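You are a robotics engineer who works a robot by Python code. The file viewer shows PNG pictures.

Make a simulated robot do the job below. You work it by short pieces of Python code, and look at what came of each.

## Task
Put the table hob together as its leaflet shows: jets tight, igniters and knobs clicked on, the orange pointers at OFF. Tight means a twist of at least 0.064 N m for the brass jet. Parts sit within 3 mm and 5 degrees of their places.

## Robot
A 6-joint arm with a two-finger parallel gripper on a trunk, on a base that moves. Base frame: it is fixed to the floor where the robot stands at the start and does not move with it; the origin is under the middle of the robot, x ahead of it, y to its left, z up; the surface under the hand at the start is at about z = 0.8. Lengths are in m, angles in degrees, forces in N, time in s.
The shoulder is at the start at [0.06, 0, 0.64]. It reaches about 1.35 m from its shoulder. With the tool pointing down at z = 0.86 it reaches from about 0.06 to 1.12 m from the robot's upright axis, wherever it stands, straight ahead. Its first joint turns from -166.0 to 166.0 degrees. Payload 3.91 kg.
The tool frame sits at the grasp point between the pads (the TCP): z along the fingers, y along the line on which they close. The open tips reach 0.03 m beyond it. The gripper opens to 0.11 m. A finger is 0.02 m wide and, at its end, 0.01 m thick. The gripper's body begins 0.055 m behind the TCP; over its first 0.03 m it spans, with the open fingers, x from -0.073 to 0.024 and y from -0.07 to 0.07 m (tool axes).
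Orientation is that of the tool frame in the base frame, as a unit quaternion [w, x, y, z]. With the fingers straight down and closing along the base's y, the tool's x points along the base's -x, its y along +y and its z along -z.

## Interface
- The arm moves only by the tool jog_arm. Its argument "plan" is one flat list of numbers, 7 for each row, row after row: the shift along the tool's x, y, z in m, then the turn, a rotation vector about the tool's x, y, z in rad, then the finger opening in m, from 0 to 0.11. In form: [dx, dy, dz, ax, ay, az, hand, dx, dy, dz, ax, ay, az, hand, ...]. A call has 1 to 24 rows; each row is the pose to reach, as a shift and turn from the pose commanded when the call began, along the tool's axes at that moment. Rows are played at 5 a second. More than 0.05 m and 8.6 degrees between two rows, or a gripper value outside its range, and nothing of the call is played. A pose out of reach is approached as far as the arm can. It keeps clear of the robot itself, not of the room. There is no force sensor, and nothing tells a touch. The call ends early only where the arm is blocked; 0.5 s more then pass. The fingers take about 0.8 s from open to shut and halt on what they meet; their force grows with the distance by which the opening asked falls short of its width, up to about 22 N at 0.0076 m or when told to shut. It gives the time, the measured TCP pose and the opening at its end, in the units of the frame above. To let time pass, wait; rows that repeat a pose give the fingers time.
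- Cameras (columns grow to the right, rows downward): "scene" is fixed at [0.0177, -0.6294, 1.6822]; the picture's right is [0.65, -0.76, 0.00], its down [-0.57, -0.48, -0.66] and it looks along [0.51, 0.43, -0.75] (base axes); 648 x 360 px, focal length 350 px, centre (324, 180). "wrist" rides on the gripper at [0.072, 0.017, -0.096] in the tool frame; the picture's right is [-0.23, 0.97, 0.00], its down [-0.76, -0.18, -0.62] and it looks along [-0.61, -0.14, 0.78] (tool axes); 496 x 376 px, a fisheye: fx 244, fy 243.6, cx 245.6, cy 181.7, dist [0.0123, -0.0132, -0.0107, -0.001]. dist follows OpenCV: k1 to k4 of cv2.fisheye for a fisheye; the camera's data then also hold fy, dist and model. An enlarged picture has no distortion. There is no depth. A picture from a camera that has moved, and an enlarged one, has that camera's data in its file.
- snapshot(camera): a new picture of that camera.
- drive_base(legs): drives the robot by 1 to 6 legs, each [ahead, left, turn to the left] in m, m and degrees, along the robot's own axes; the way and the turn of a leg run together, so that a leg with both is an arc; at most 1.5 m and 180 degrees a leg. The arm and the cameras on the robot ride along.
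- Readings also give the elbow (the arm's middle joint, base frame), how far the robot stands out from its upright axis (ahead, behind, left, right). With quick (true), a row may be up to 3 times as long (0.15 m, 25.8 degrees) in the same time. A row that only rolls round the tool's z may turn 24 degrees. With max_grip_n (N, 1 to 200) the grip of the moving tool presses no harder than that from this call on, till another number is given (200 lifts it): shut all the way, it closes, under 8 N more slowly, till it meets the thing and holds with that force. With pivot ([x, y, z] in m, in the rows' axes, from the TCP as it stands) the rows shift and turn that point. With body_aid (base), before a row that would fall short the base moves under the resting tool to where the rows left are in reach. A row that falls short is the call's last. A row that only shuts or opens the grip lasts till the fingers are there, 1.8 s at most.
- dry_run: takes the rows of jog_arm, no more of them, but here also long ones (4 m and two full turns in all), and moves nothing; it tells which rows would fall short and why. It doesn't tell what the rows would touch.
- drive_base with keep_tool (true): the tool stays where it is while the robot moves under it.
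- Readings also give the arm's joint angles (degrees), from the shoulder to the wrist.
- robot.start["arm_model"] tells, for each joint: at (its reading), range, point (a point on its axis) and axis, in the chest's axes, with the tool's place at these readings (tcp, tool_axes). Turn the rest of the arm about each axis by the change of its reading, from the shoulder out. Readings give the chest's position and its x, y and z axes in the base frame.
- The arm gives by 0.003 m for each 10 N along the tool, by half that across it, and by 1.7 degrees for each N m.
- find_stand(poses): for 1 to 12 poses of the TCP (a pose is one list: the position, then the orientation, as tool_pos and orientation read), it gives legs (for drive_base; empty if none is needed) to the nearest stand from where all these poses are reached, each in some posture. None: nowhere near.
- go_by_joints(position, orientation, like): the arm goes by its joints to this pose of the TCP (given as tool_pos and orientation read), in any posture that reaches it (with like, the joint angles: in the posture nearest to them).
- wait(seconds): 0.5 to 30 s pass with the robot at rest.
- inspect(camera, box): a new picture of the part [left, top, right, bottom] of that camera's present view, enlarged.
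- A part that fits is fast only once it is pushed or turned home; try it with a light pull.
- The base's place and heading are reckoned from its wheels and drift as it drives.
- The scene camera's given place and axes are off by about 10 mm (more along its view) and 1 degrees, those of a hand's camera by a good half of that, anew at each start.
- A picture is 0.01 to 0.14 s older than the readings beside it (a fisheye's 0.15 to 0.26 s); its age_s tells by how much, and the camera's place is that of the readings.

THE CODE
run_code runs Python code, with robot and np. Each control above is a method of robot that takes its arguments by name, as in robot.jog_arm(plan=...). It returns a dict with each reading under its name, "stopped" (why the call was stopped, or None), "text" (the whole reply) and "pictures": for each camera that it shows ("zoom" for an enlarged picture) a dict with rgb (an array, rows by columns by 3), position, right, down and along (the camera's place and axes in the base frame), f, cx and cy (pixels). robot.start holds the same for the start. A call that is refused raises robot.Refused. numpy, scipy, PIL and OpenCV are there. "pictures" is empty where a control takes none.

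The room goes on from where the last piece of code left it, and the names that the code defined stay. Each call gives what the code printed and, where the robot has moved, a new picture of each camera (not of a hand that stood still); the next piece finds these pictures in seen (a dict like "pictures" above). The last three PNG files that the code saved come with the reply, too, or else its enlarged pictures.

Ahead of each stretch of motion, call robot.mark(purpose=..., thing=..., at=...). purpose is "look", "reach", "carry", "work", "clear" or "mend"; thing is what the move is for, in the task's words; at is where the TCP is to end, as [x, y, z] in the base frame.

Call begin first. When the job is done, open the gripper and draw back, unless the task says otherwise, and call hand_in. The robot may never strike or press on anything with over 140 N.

Request:
begin()

```text
The code runs in /workdir/runs/start0.
time: 0.0
tool_pos: [0.5801, -0.2029, 1.1002]
orientation: [0.0, 0.001, 1.0, 0.001]
width: 0.11
joint angles: [21.4, -3.3, 0.0, 90.6, 0.1, 92.7, -21.4]
elbow: [0.0708, -0.0043, 1.2358]
robot x, y, heading: [-0.001, 0.0023, 0.1]
stands out: [0.701, 0.305, 0.305, 0.305]
chest position: [0.0606, -0.0007, 0.6397]
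chest axes: [[1.0, 0.0, -0.0026], [0.0, 1.0, 0.0006], [0.0026, -0.0006, 1.0]]
at 0 s; pictures: scene, wrist
```

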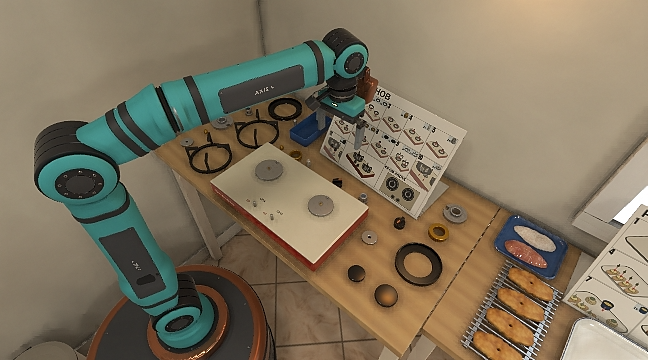

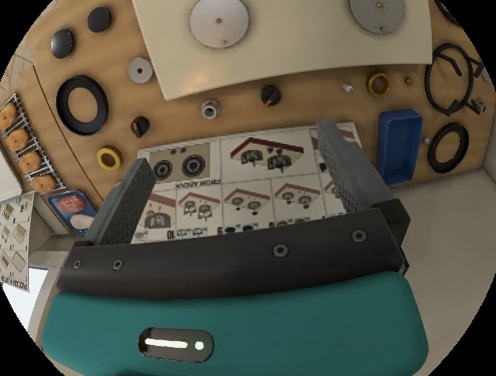

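```python
import os, json
print(os.getcwd(), os.listdir('.'))
s=robot.start
for k,v in s.items():
    if k!='pictures': print(k, v)
for k,p in s['pictures'].items():
    print(k,{a:(b if a!='rgb' else b.shape) for a,b in p.items()})
r=robot.inspect(camera='scene', box=[320,80,470,220])
print(r['text'])
print({a:(b if a!='rgb' else b.shape) for a,b in r['pictures']['zoom'].items()})
```

```text
/workdir/runs/start0 ['now.json', '.link', '.new', '.mark', '.shown', 'printed.txt', 'pics']
stopped None
text time: 0.0
tool_pos: [0.5801, -0.2029, 1.1002]
orientation: [0.0, 0.001, 1.0, 0.001]
width: 0.11
joint angles: [21.4, -3.3, 0.0, 90.6, 0.1, 92.7, -21.4]
elbow: [0.0708, -0.0043, 1.2358]
robot x, y, heading: [-0.001, 0.0023, 0.1]
stands out: [0.701, 0.305, 0.305, 0.305]
chest position: [0.0606, -0.0007, 0.6397]
chest axes: [[1.0, 0.0, -0.0026], [0.0, 1.0, 0.0006], [0.0026, -0.0006, 1.0]]
time 0.0
tool_pos [0.5801, -0.2029, 1.1002]
orientation [0.0, 0.001, 1.0, 0.001]
width 0.11
joint angles [21.4, -3.3, 0.0, 90.6, 0.1, 92.7, -21.4]
elbow [0.0708, -0.0043, 1.2358]
robot x, y, heading [-0.001, 0.0023, 0.1]
stands out [0.701, 0.305, 0.305, 0.305]
chest position [0.0606, -0.0007, 0.6397]
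chest axes [[1.0, 0.0, -0.0026], [0.0, 1.0, 0.0006], [0.0026, -0.0006, 1.0]]
arm_model {'at': [21.4, -3.35, 0.0, 90.57, 0.06, 92.67, -21.37], 'range': [[-164.0, 164.0], [-84.0, 118.0], [0.0, 0.0], [2.0, 147.0], [-164.0, 164.0], [-115.0, 115.0], [-172.0, 172.0]], 'point': [[-0.0013, 0.0003, -0.1493], [-0.0017, 0.0004, 0.0007], [-0.0118, 0.0043, 0.1782], [0.0075, -0.0034, 0.5952], [0.1681, -0.0664, 0.6503], [0.5141, -0.202, 0.6693], [0.5145, -0.202, 0.5993]], 'axis': [[0.0026, -0.0006, -1.0], [0.3649, 0.9311, 0.0003], [0.0, 0.0, 0.0], [0.3649, 0.9311, 0.0003], [0.9298, -0.3644, 0.0511], [0.3648, 0.9311, 0.0014], [0.0047, -0.0003, -1.0]], 'slides': [False, False, False, False, False, False, False], 'tcp': [0.5151, -0.202, 0.4643], 'tool_axes': [[-1.0, 0.0005, -0.0047], [0.0005, 1.0, -0.0003], [0.0047, -0.0003, -1.0]]}
scene {'position': array([ 0.0177, -0.6294,  1.6822]), 'right': array([ 0.6452, -0.764 ,  0.    ]), 'down': array([-0.5714, -0.4826, -0.6638]), 'along': array([ 0.5072,  0.4283, -0.7479]), 'f': 350.2, 'cx': 324.0, 'cy': 180.0, 'age_s': 0.05, 'rgb': (360, 648, 3)}
wrist {'position': array([ 0.5105, -0.187 ,  1.1968]), 'right': array([0.2278, 0.9737, 0.    ]), 'down': array([ 0.7621, -0.1783,  0.6225]), 'along': array([ 0.6061, -0.1418, -0.7826]), 'f': 244.0, 'cx': 245.6, 'cy': 181.7, 'fy': 243.6, 'dist': array([ 0.0123, -0.0132, -0.0107, -0.001 ]), 'model': 'fisheye', 'age_s': 0.237, 'rgb': (376, 496, 3)}
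2.57 times; it has an f, cx and cy of its own
{'position': array([ 0.0177, -0.6294,  1.6822]), 'right': array([ 0.6452, -0.764 ,  0.    ]), 'down': array([-0.5714, -0.4826, -0.6638]), 'along': array([ 0.5072,  0.4283, -0.7479]), 'f': 900.6, 'cx': 141.4, 'cy': 257.1, 'age_s': 0.05, 'rgb': (360, 648, 3)}
at 0 s; pictures: 002_zoom.png
```

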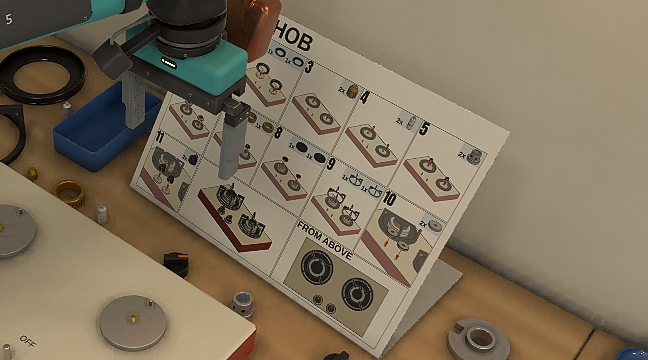

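```python
from PIL import Image
import cv2
def zoom(cam, box, name=None):
    r=robot.inspect(camera=cam, box=[int(b) for b in box])
    p=r['pictures']['zoom']
    if name: Image.fromarray(p['rgb']).save(name)
    return p
def up(p,k=2):
    a=p['rgb'] if isinstance(p,dict) else p
    return cv2.resize(a,None,fx=k,fy=k,interpolation=cv2.INTER_CUBIC)
def save(a,name):
    Image.fromarray(a).save(name)
a=zoom('scene',[365,85,473,145]); save(up(a),'a.png')
b=zoom('scene',[350,120,458,180]); save(up(b),'b.png')
c=zoom('scene',[315,110,423,170]); save(up(c),'c.png')
```

```text
at 0 s; pictures: a.png, b.png, c.png
```

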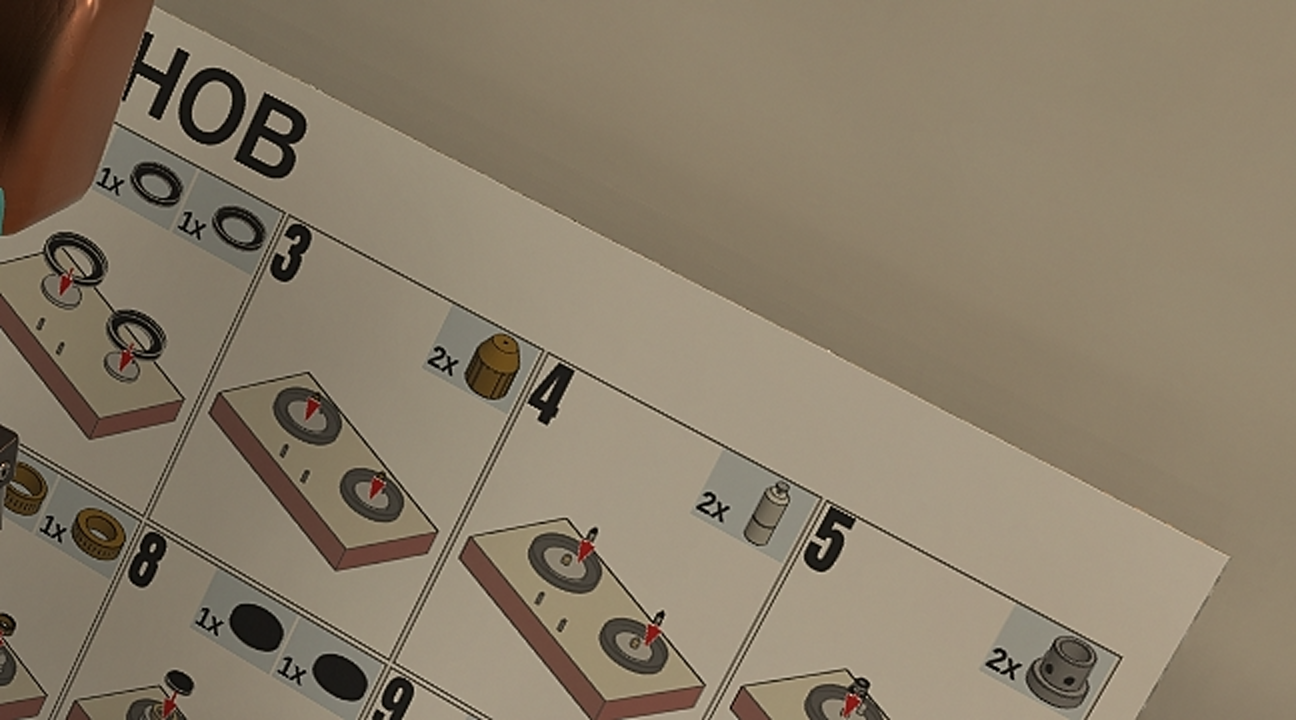

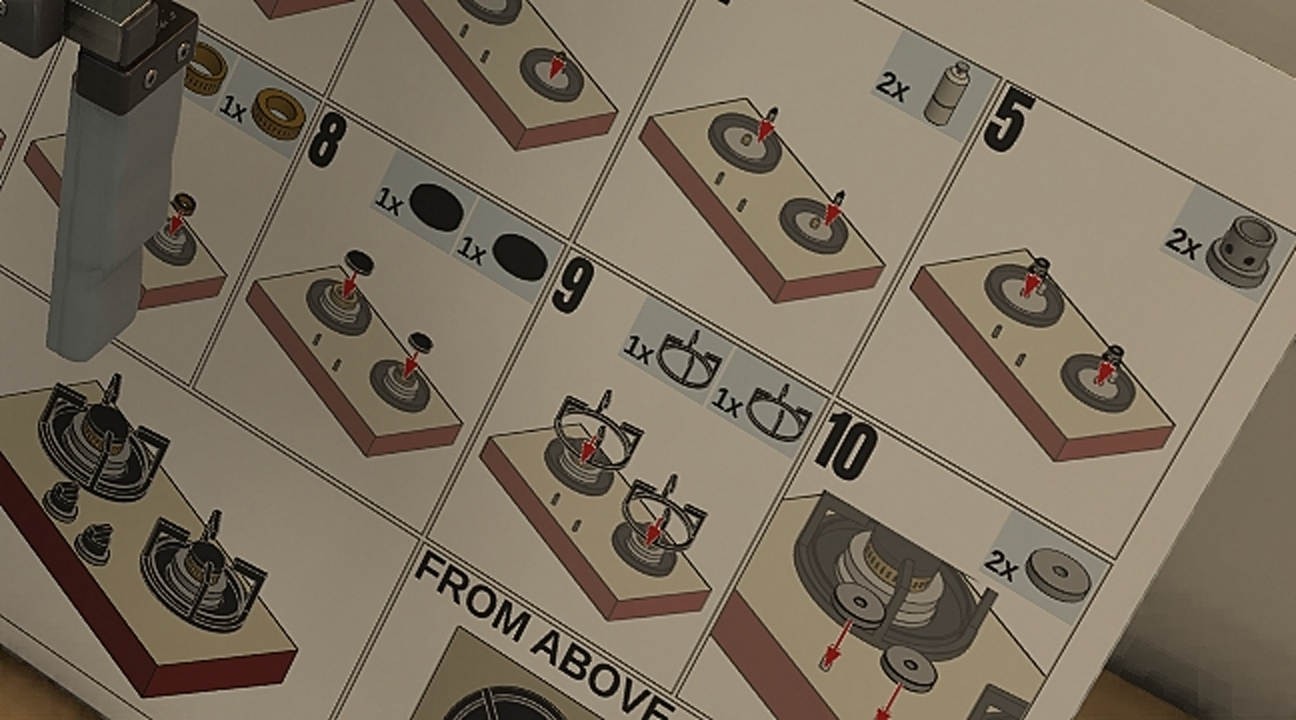

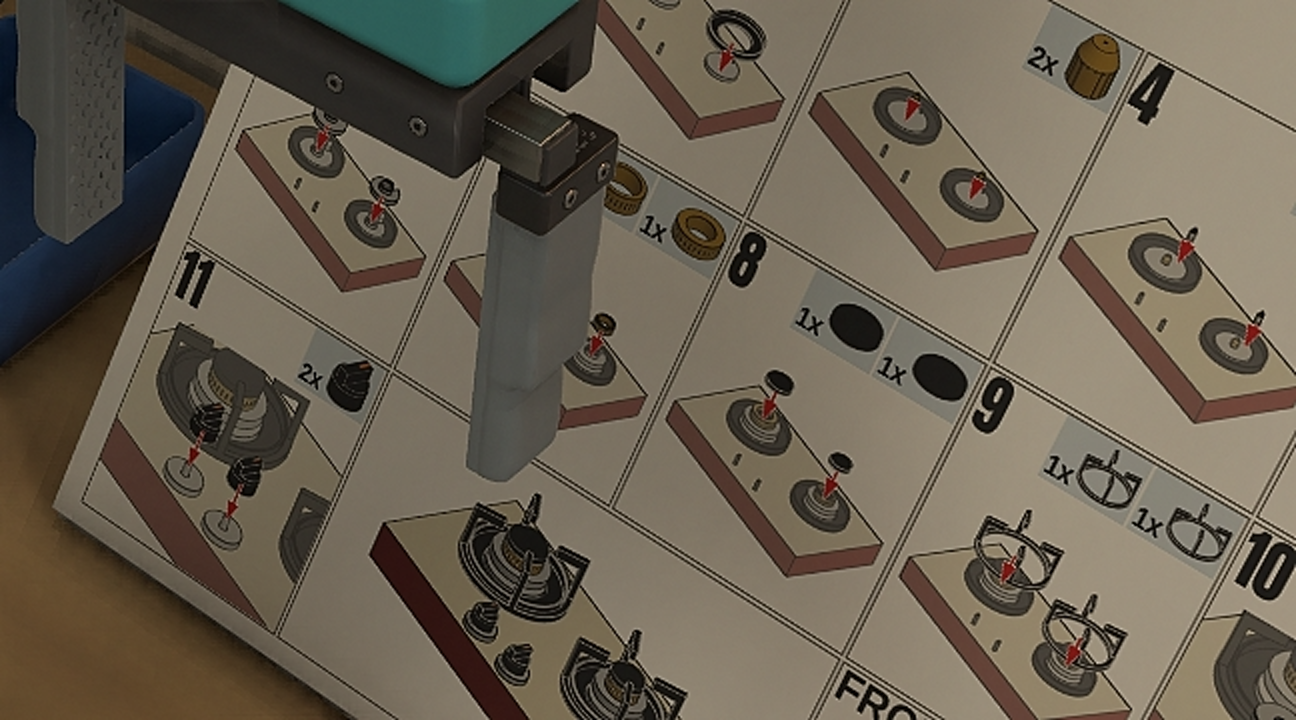

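```python
a=zoom('scene',[340,155,448,215]); save(up(a),'a.png')
b=zoom('wrist',[130,110,270,230]); save(up(b)[::-1,::-1].copy(),'b.png')
c=zoom('wrist',[230,110,380,230]); save(up(c)[::-1,::-1].copy(),'c.png')
```

```text
at 0 s; pictures: a.png, b.png, c.png
```

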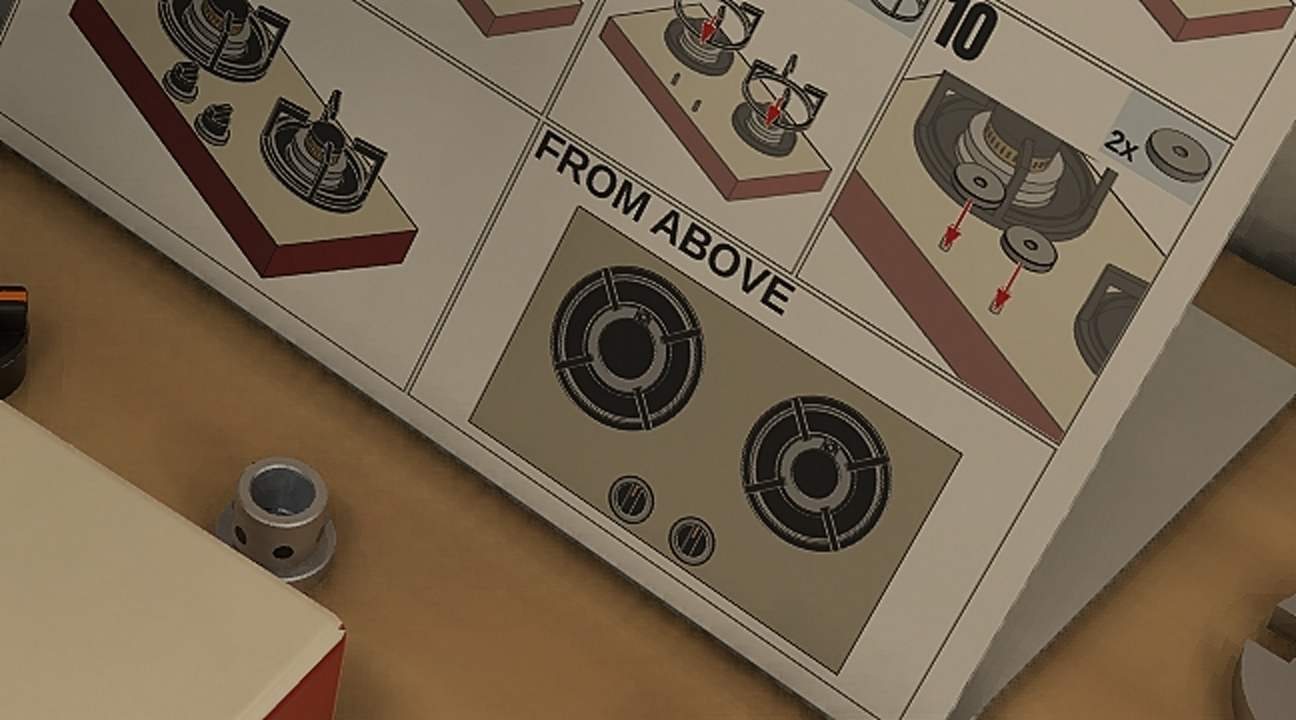

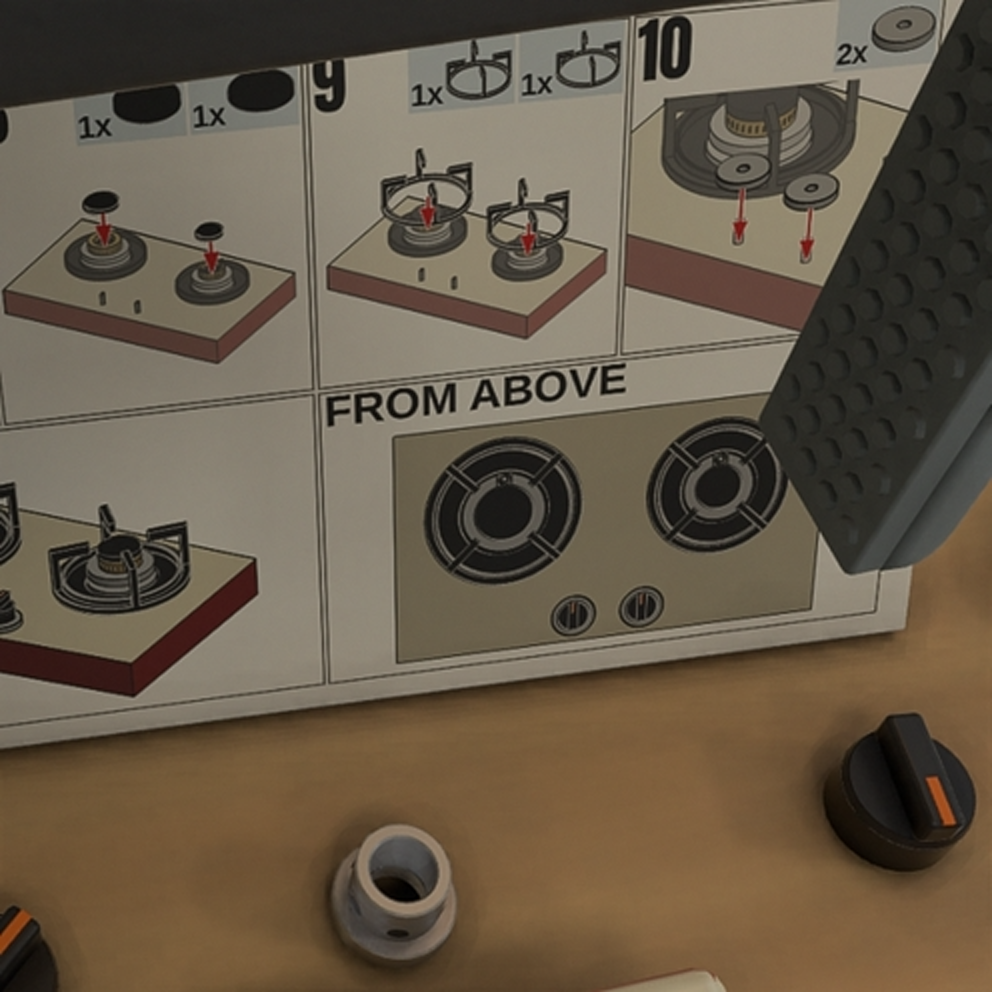

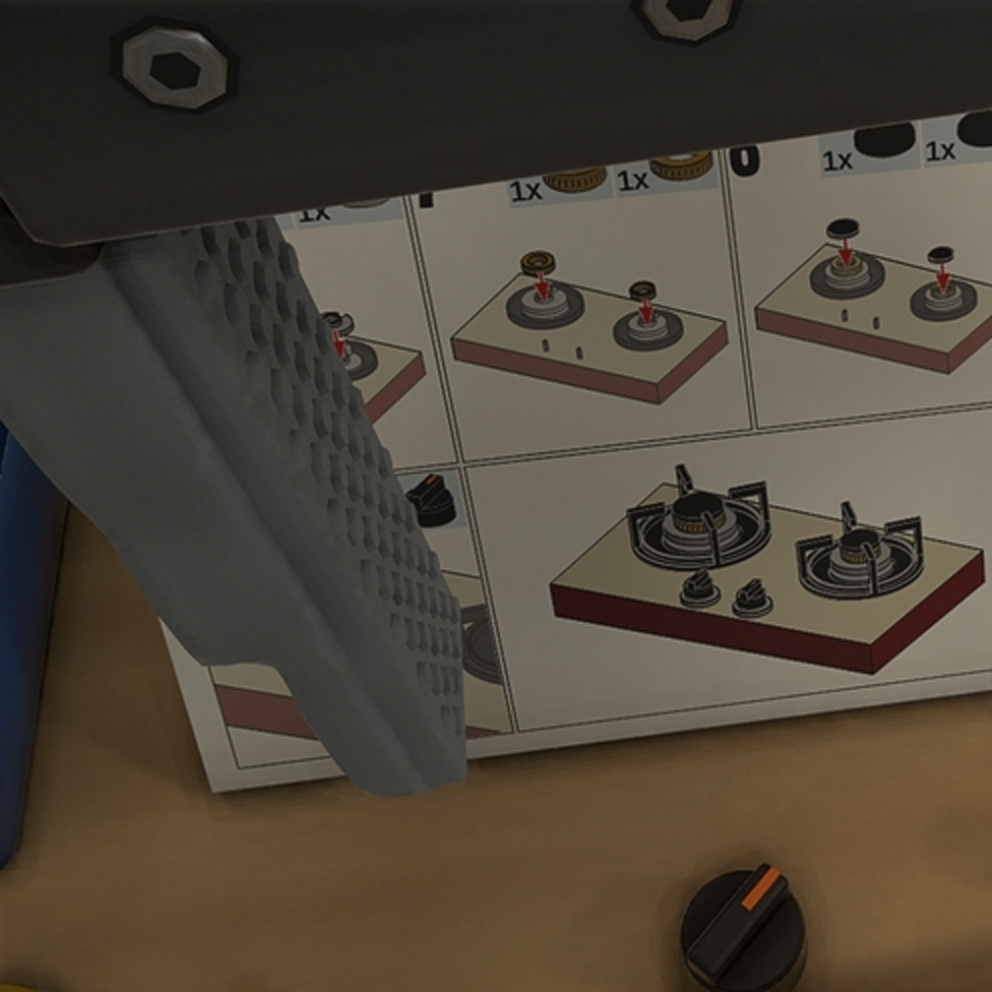

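```python
a=zoom('scene',[160,85,340,185]); save(up(a),'a.png')
b=zoom('scene',[200,135,420,275]); save(up(b),'b.png')
c=zoom('scene',[320,185,520,315]); save(up(c),'c.png')
```

```text
at 0 s; pictures: a.png, b.png, c.png
```

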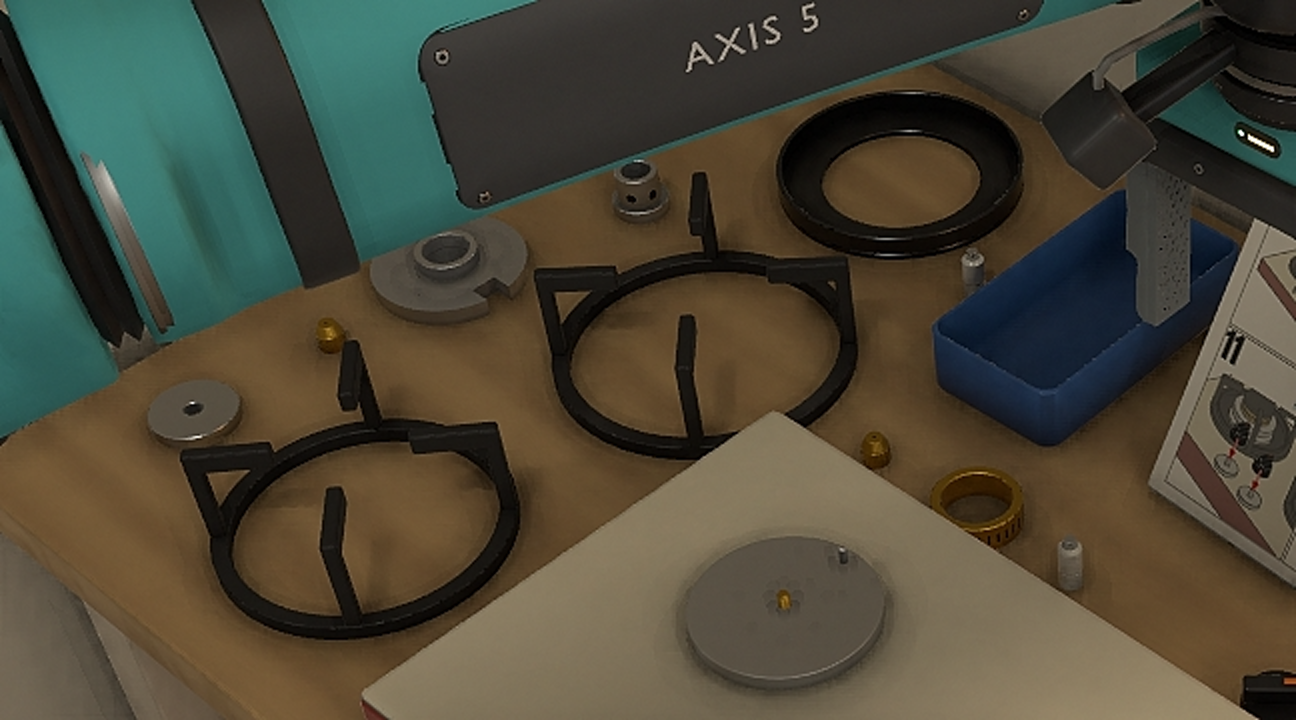

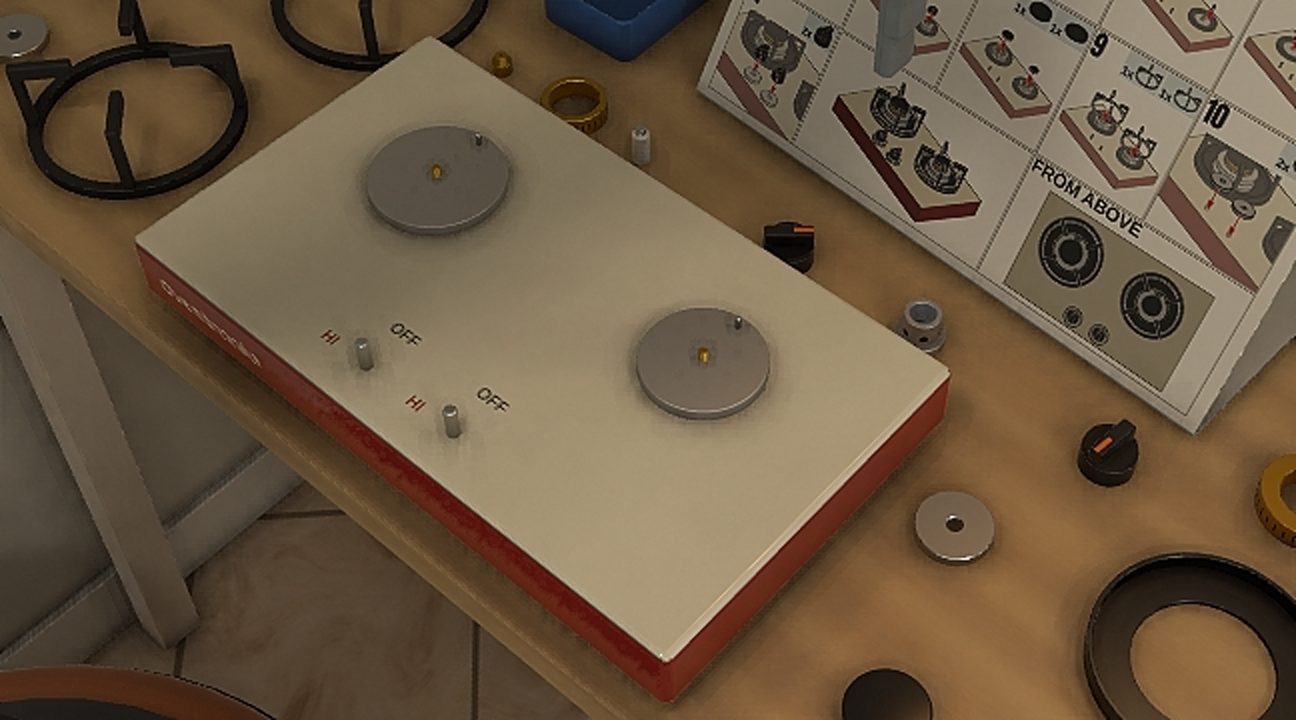

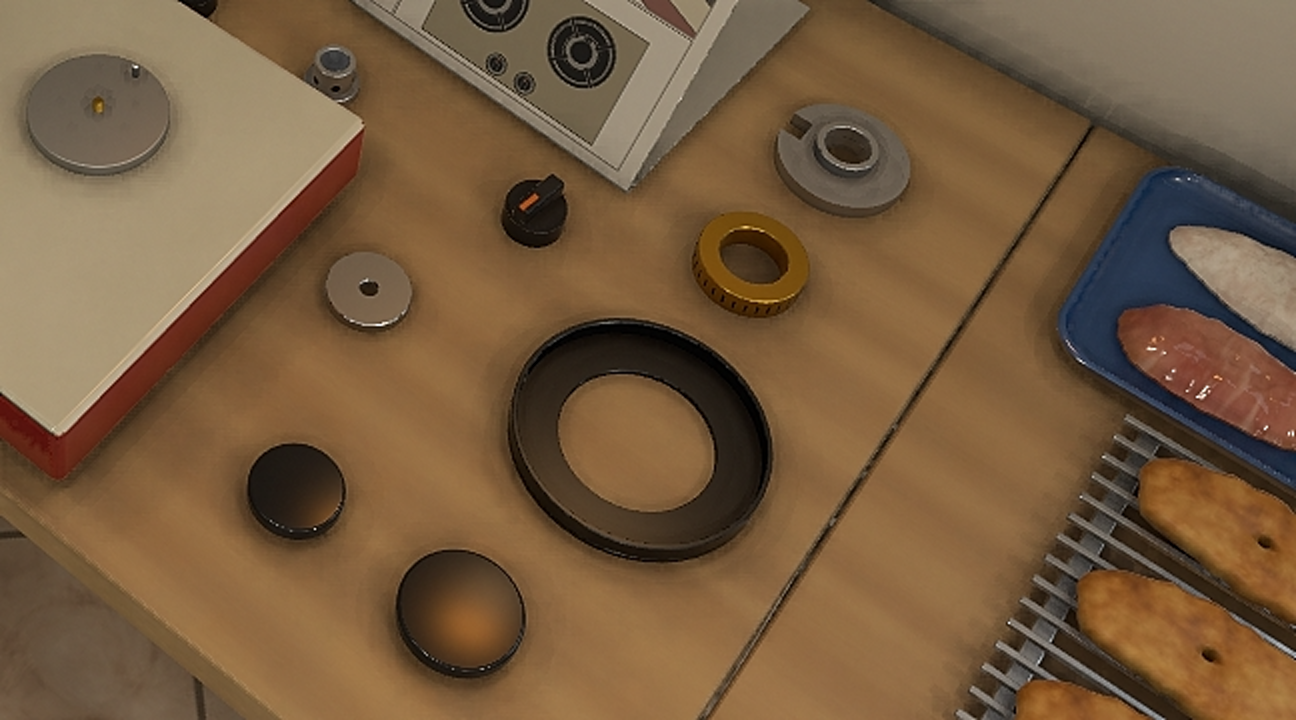

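```python
lib = r'''
import numpy as np, cv2, pickle
from PIL import Image
from scipy.spatial.transform import Rotation as Rot
from scipy.optimize import least_squares
np.set_printoptions(precision=4, suppress=True, linewidth=150)
def qR(q): return Rot.from_quat([q[1],q[2],q[3],q[0]]).as_matrix()
def Rq(R):
    q=Rot.from_matrix(R).as_quat(); return [q[3],q[0],q[1],q[2]]
def camR(p):
    R=np.array([p['right'],p['down'],p['along']]).T
    U,_,Vt=np.linalg.svd(R); return U@Vt
def ray_c(p,uv):
    uv=np.atleast_2d(np.array(uv,float))
    if p.get('model')=='fisheye':
        x=(uv[:,0]-p['cx'])/p['f']; y=(uv[:,1]-p['cy'])/p['fy']
        td=np.hypot(x,y); th=td.copy(); k=p['dist']
        for i in range(20):
            th=td/(1+k[0]*th**2+k[1]*th**4+k[2]*th**6+k[3]*th**8)
        s=np.sin(th)/np.maximum(td,1e-12)
        d=np.c_[x*s,y*s,np.cos(th)]
    else:
        d=np.c_[(uv[:,0]-p['cx'])/p['f'],(uv[:,1]-p['cy'])/p['f'],np.ones(len(uv))]
        d/=np.linalg.norm(d,axis=1)[:,None]
    return d
def ray(p,uv):
    return ray_c(p,uv)@camR(p).T
def proj(p,X):
    X=np.atleast_2d(np.array(X,float))
    c=(X-np.array(p['position']))@camR(p)
    if p.get('model')=='fisheye':
        r=np.hypot(c[:,0],c[:,1]); th=np.arctan2(r,c[:,2]); k=p['dist']
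        td=th*(1+k[0]*th**2+k[1]*th**4+k[2]*th**6+k[3]*th**8)
        return np.c_[p['cx']+p['f']*td*c[:,0]/np.maximum(r,1e-12),p['cy']+p['fy']*td*c[:,1]/np.maximum(r,1e-12)]
    return np.c_[p['cx']+p['f']*c[:,0]/c[:,2],p['cy']+p['f']*c[:,1]/c[:,2]]
def onz(p,uv,z):
    d=ray(p,uv); o=np.array(p['position'])
    return o+d*((z-o[2])/d[:,2])[:,None]
def tri(obs):
    A=np.zeros((3,3)); b=np.zeros(3); L=[]
    for p,uv in obs:
        d=ray(p,uv)[0]; o=np.array(p['position']); M=np.eye(3)-np.outer(d,d); A+=M; b+=M@o; L.append((M,o))
    X=np.linalg.solve(A,b)
    return X,[float(np.linalg.norm(M@(X-o))) for M,o in L]
def up(p,k=2):
    a=p['rgb'] if isinstance(p,dict) else p
    return cv2.resize(a,None,fx=k,fy=k,interpolation=cv2.INTER_CUBIC)
def save(a,name): Image.fromarray(np.ascontiguousarray(a)).save(name)
def gam(a,g=0.6): return (255*(a/255.)**g).astype(np.uint8)
def grid(ims,n):
    h=max(i.shape[0] for i in ims); w=max(i.shape[1] for i in ims)
    m=(len(ims)+n-1)//n; o=np.zeros((h*m,w*n,3),np.uint8)
    for k,i in enumerate(ims): o[(k//n)*h:(k//n)*h+i.shape[0],(k%n)*w:(k%n)*w+i.shape[1]]=i
    return o
'''
open('lib.py','w').write(lib); exec(lib)
S0=robot.start['pictures']['scene']; W0=robot.start['pictures']['wrist']
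def szoom(u,v):
    u=min(max(u,54),648-54); v=min(max(v,30),330)
    return zoom('scene',[u-54,v-30,u+54,v+30])
Z={}
Z['L']=szoom(269,170); Z['R']=szoom(320,206); Z['K']=szoom(264,210)
for n,k in zip('abc','LRK'):
    save(up(Z[k]),n+'.png'); print({a:b for a,b in Z[k].items() if a!='rgb'})
```

```text
{'position': array([ 0.0177, -0.6294,  1.6822]), 'right': array([ 0.6452, -0.764 ,  0.    ]), 'down': array([-0.5714, -0.4826, -0.6638]), 'along': array([ 0.5072,  0.4283, -0.7479]), 'f': 2101.3, 'cx': 654.0, 'cy': 240.0, 'age_s': 0.05}
{'position': array([ 0.0177, -0.6294,  1.6822]), 'right': array([ 0.6452, -0.764 ,  0.    ]), 'down': array([-0.5714, -0.4826, -0.6638]), 'along': array([ 0.5072,  0.4283, -0.7479]), 'f': 2101.3, 'cx': 348.0, 'cy': 24.0, 'age_s': 0.05}
{'position': array([ 0.0177, -0.6294,  1.6822]), 'right': array([ 0.6452, -0.764 ,  0.    ]), 'down': array([-0.5714, -0.4826, -0.6638]), 'along': array([ 0.5072,  0.4283, -0.7479]), 'f': 2101.3, 'cx': 684.0, 'cy': 0.0, 'age_s': 0.05}
at 0 s; pictures: a.png, b.png, c.png
```

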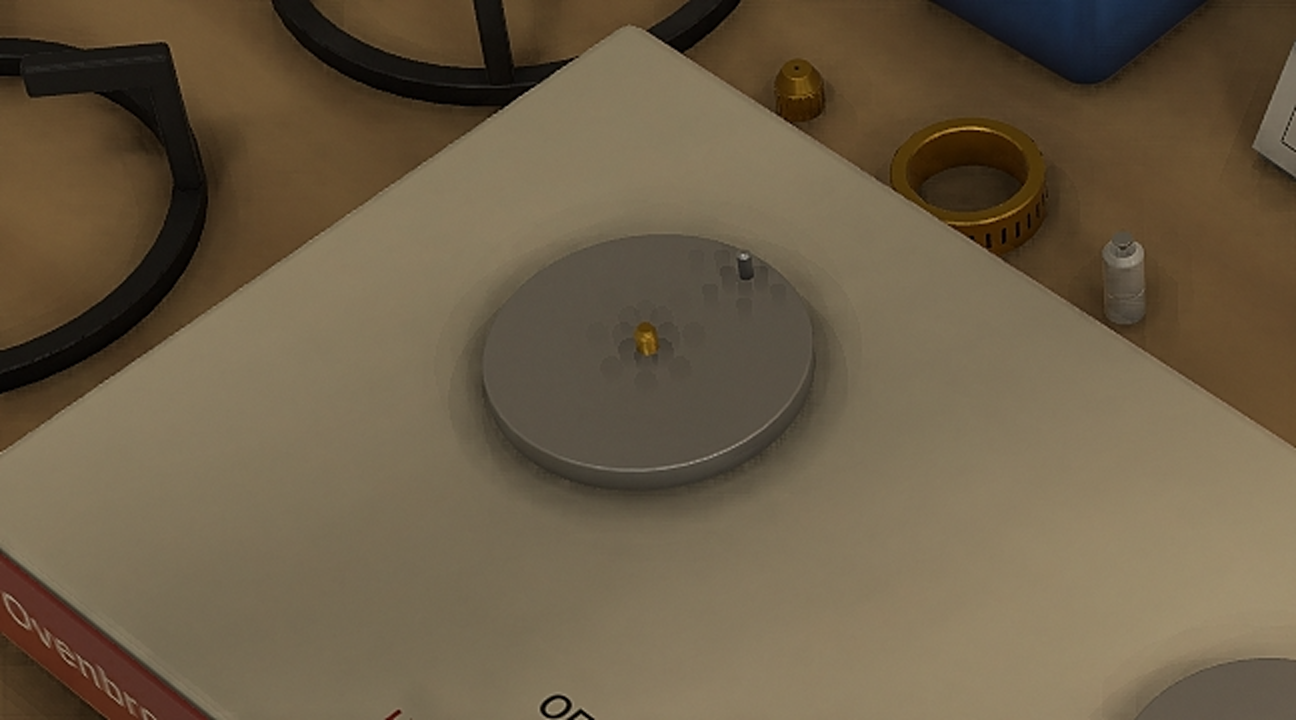

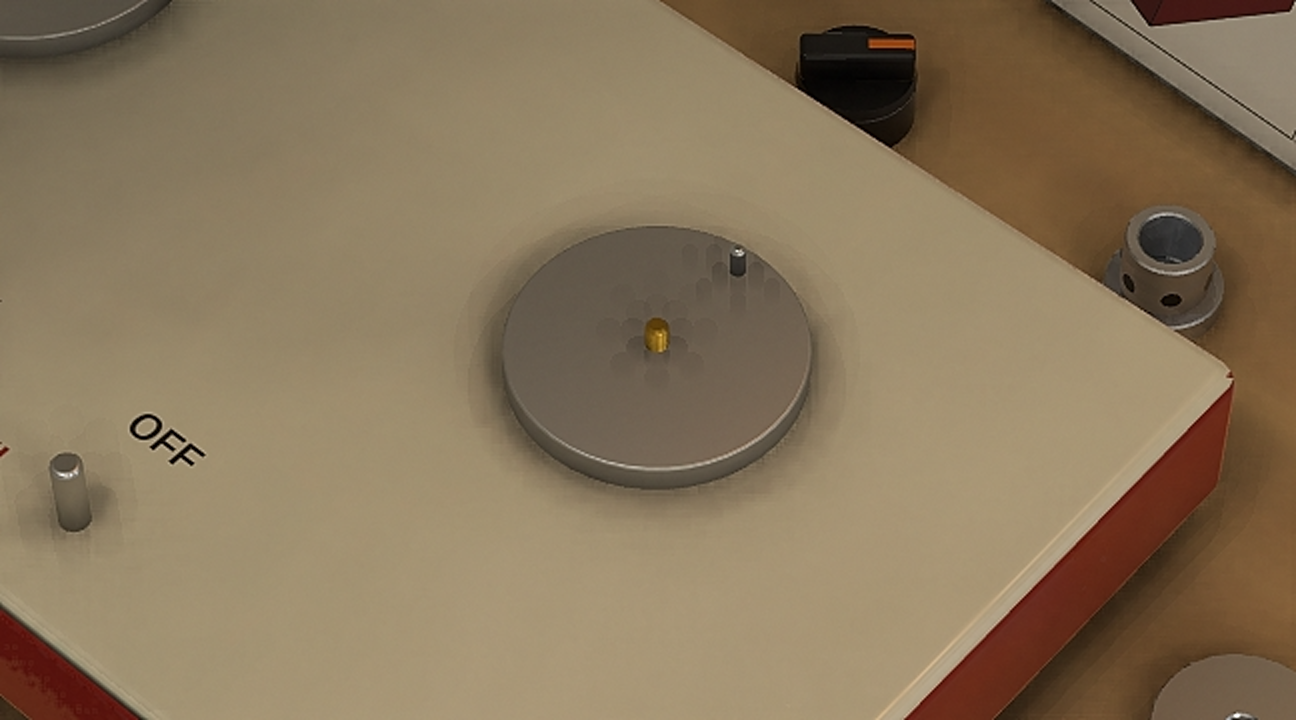

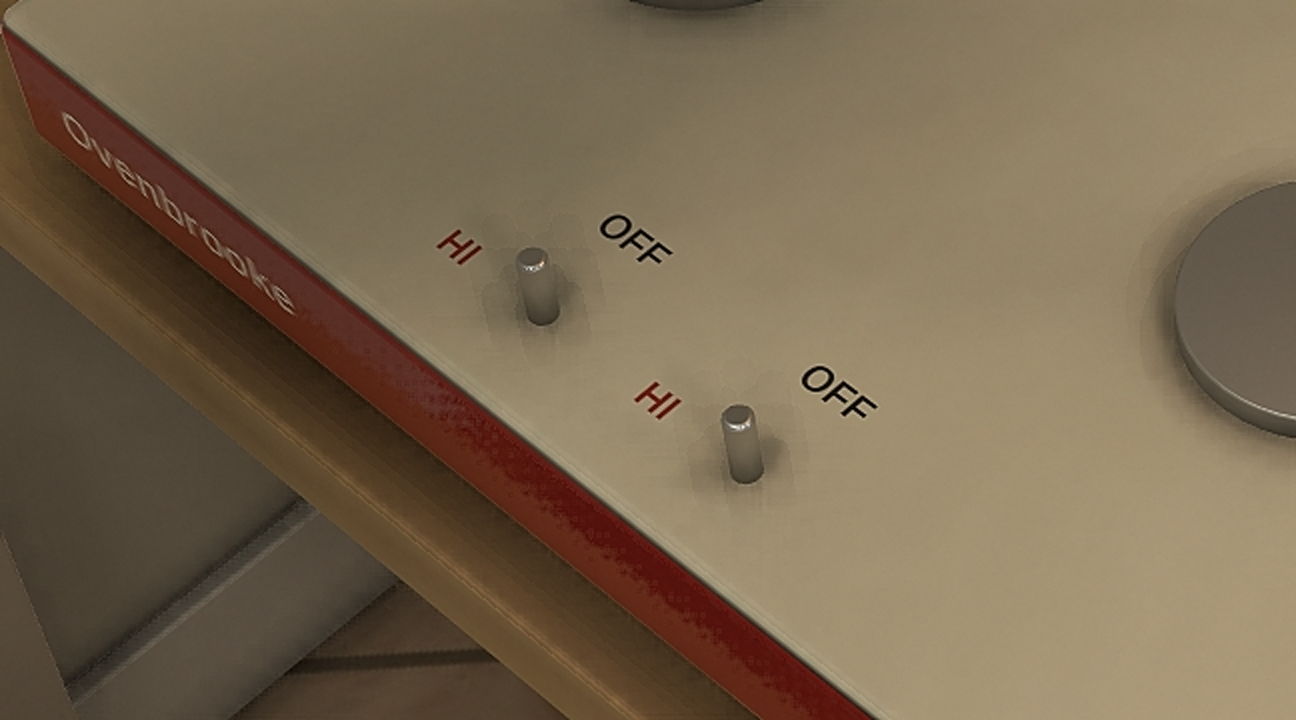

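```python
Z['A']=szoom(214,135); Z['B']=szoom(268,118); Z['C']=szoom(208,160)
for n,k in zip('abc','ABC'):
    save(gam(up(Z[k]),0.7),n+'.png')
```

```text
at 0 s; pictures: a.png, b.png, c.png
```

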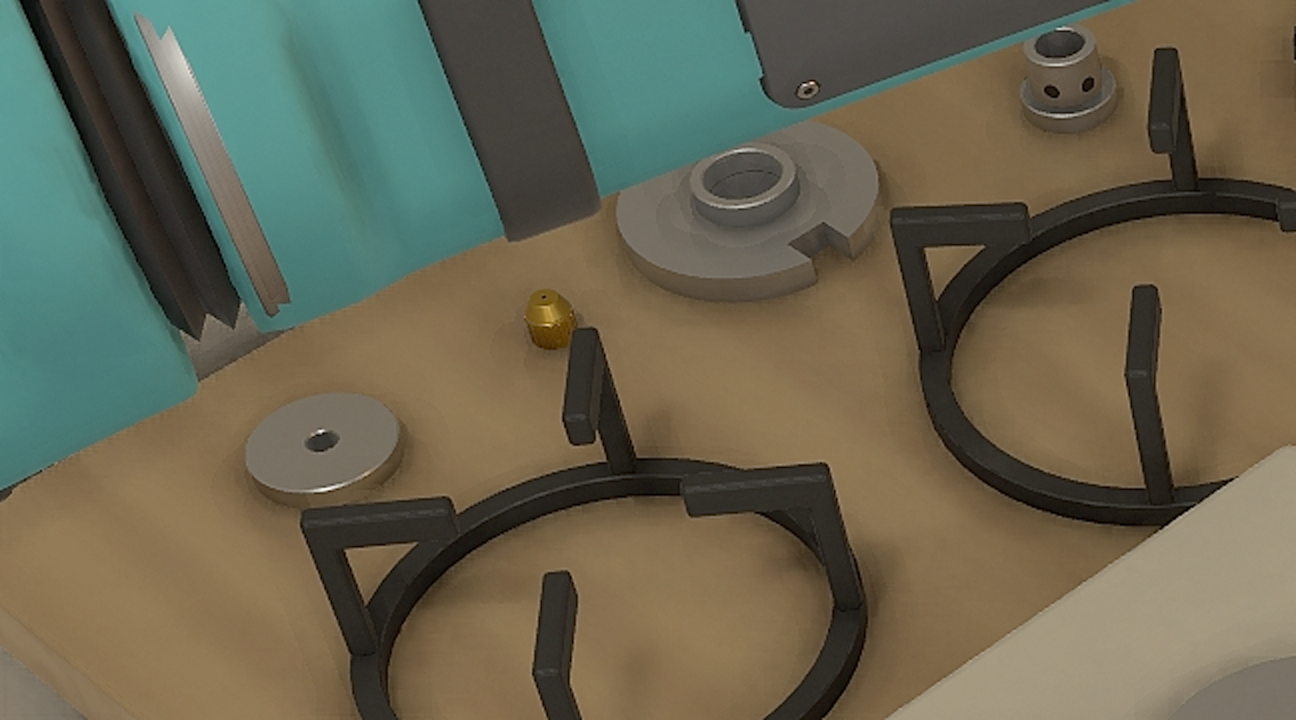

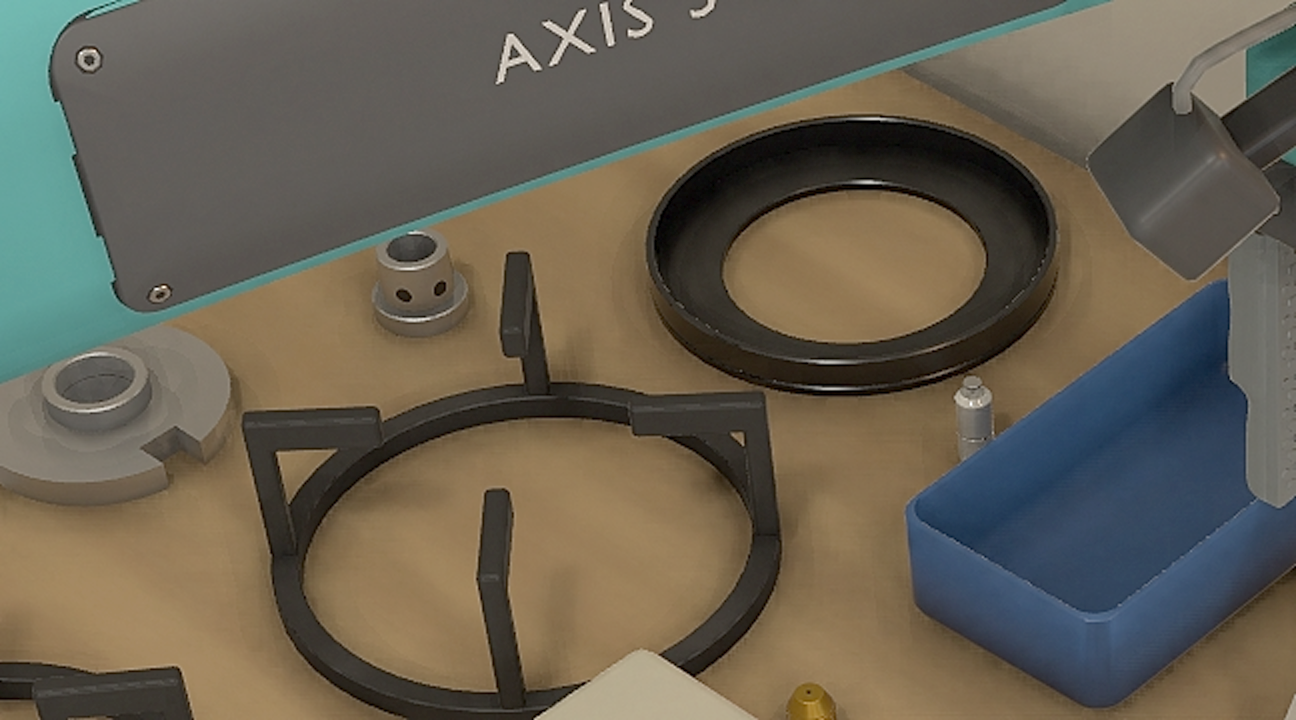

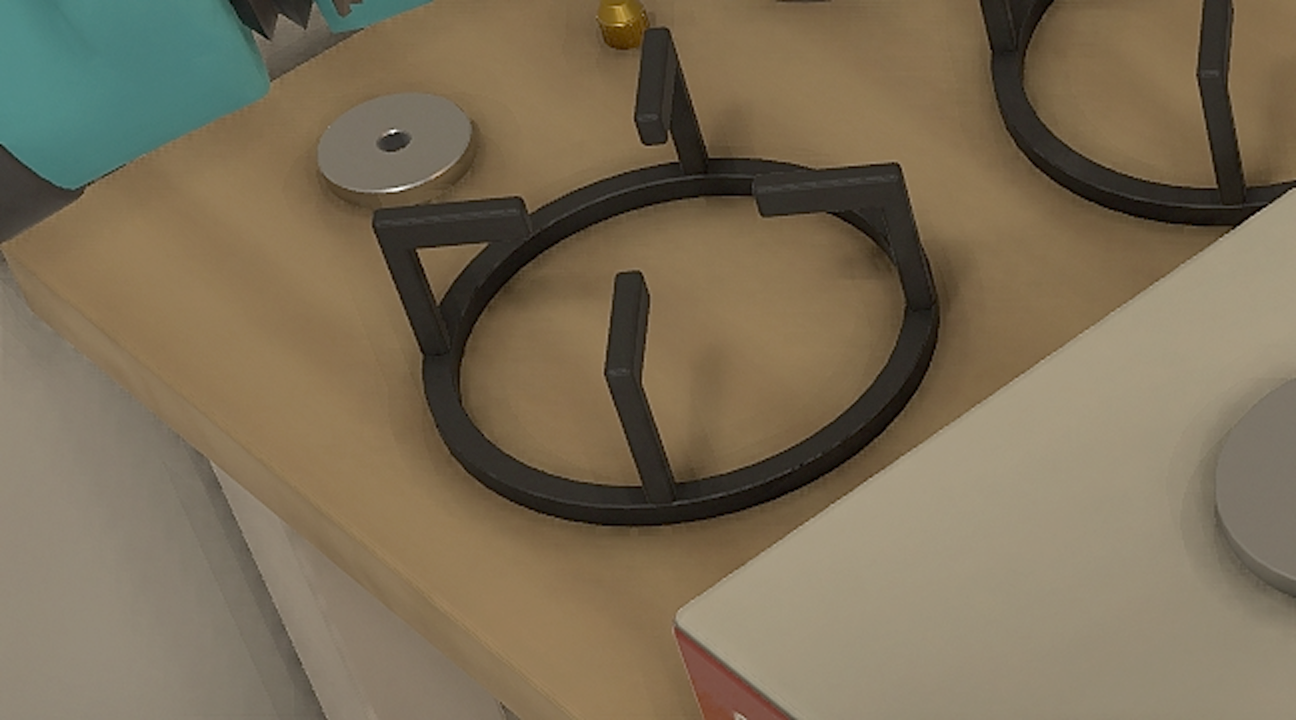

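```python
Z['D']=szoom(425,224); Z['E']=szoom(400,264); Z['F']=szoom(385,282); Z['G']=szoom(305,152)
for n,k in zip('abc','DEG'):
    save(gam(up(Z[k]),0.7),n+'.png')
```

```text
at 0 s; pictures: a.png, b.png, c.png
```

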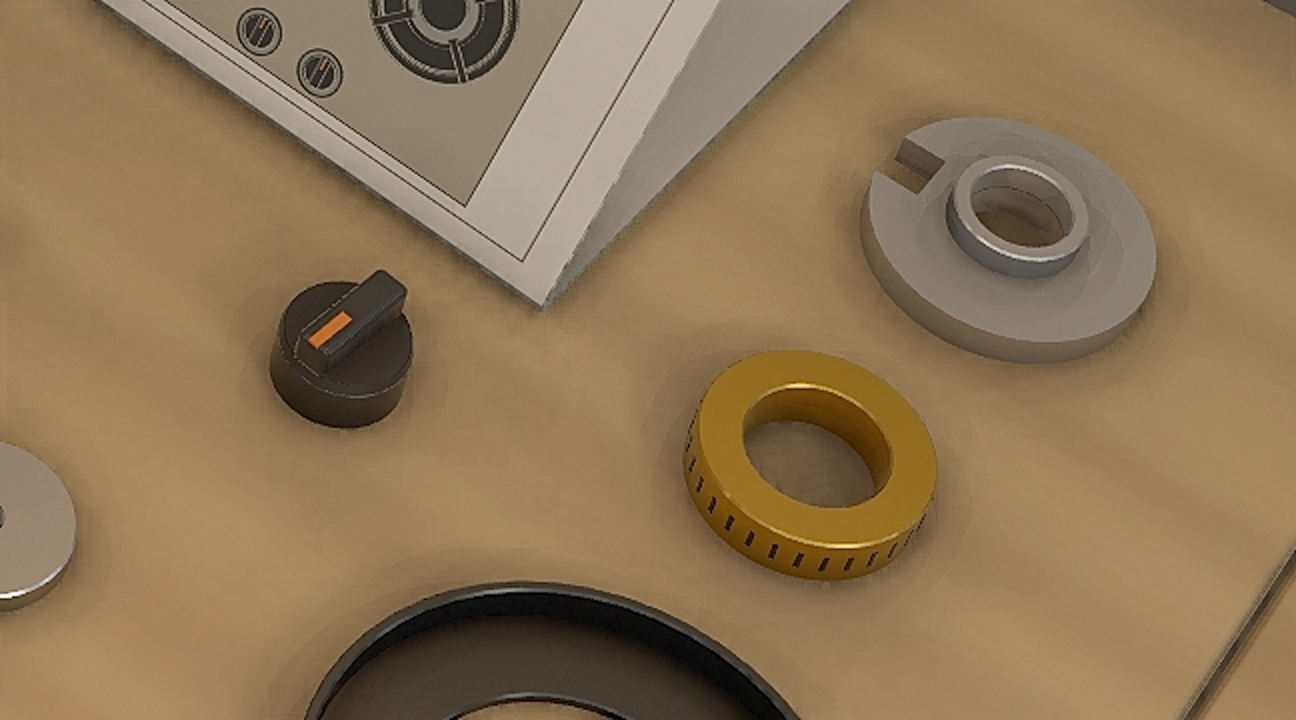

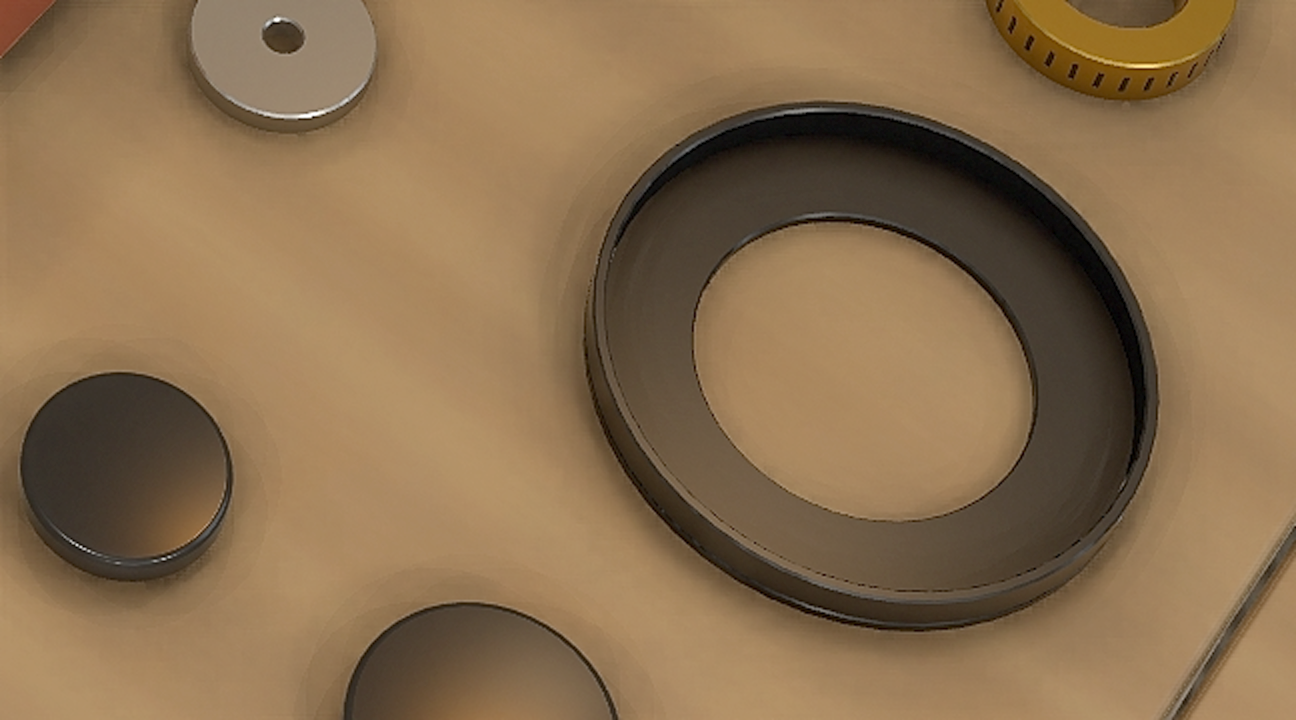

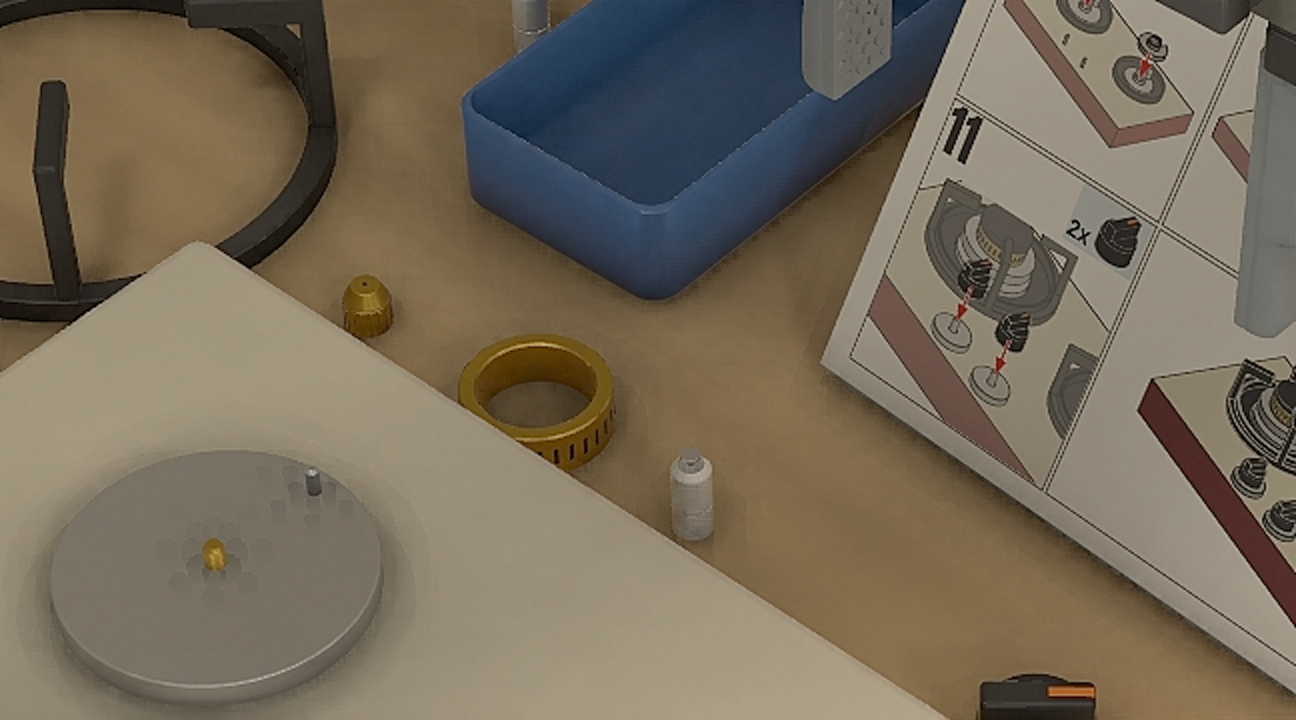

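```python
def wzoom(u,v,h=41):
    l=int(round(u-h)); t=int(round(v-h)); 
    return zoom('wrist',[max(l,0),max(t,0),min(l+2*h,496),min(t+2*h,376)])
WZ={}
WZ['0R']=wzoom(219,41); WZ['0L']=wzoom(378,41); WZ['0c']=wzoom(380,85)
for n,k in zip('abc',['0R','0L','0c']):
    save(up(WZ[k]),n+'.png'); print({a:(b if a!='rgb' else b.shape) for a,b in WZ[k].items()})
```

```text
{'position': array([ 0.5105, -0.187 ,  1.1968]), 'right': array([0.2278, 0.9737, 0.    ]), 'down': array([ 0.7621, -0.1783,  0.6225]), 'along': array([ 0.6061, -0.1418, -0.7826]), 'f': 946.2, 'cx': 381.5, 'cy': 906.3, 'age_s': 0.237, 'rgb': (496, 496, 3)}
{'position': array([ 0.5105, -0.187 ,  1.1968]), 'right': array([0.2278, 0.9737, 0.    ]), 'down': array([ 0.7621, -0.1783,  0.6225]), 'along': array([ 0.6061, -0.1418, -0.7826]), 'f': 616.4, 'cx': -251.0, 'cy': 776.9, 'age_s': 0.237, 'rgb': (496, 496, 3)}
{'position': array([ 0.5105, -0.187 ,  1.1968]), 'right': array([0.2278, 0.9737, 0.    ]), 'down': array([ 0.7621, -0.1783,  0.6225]), 'along': array([ 0.6061, -0.1418, -0.7826]), 'f': 795.7, 'cx': -326.0, 'cy': 668.2, 'age_s': 0.237, 'rgb': (496, 496, 3)}
at 0 s; pictures: a.png, b.png, c.png
```

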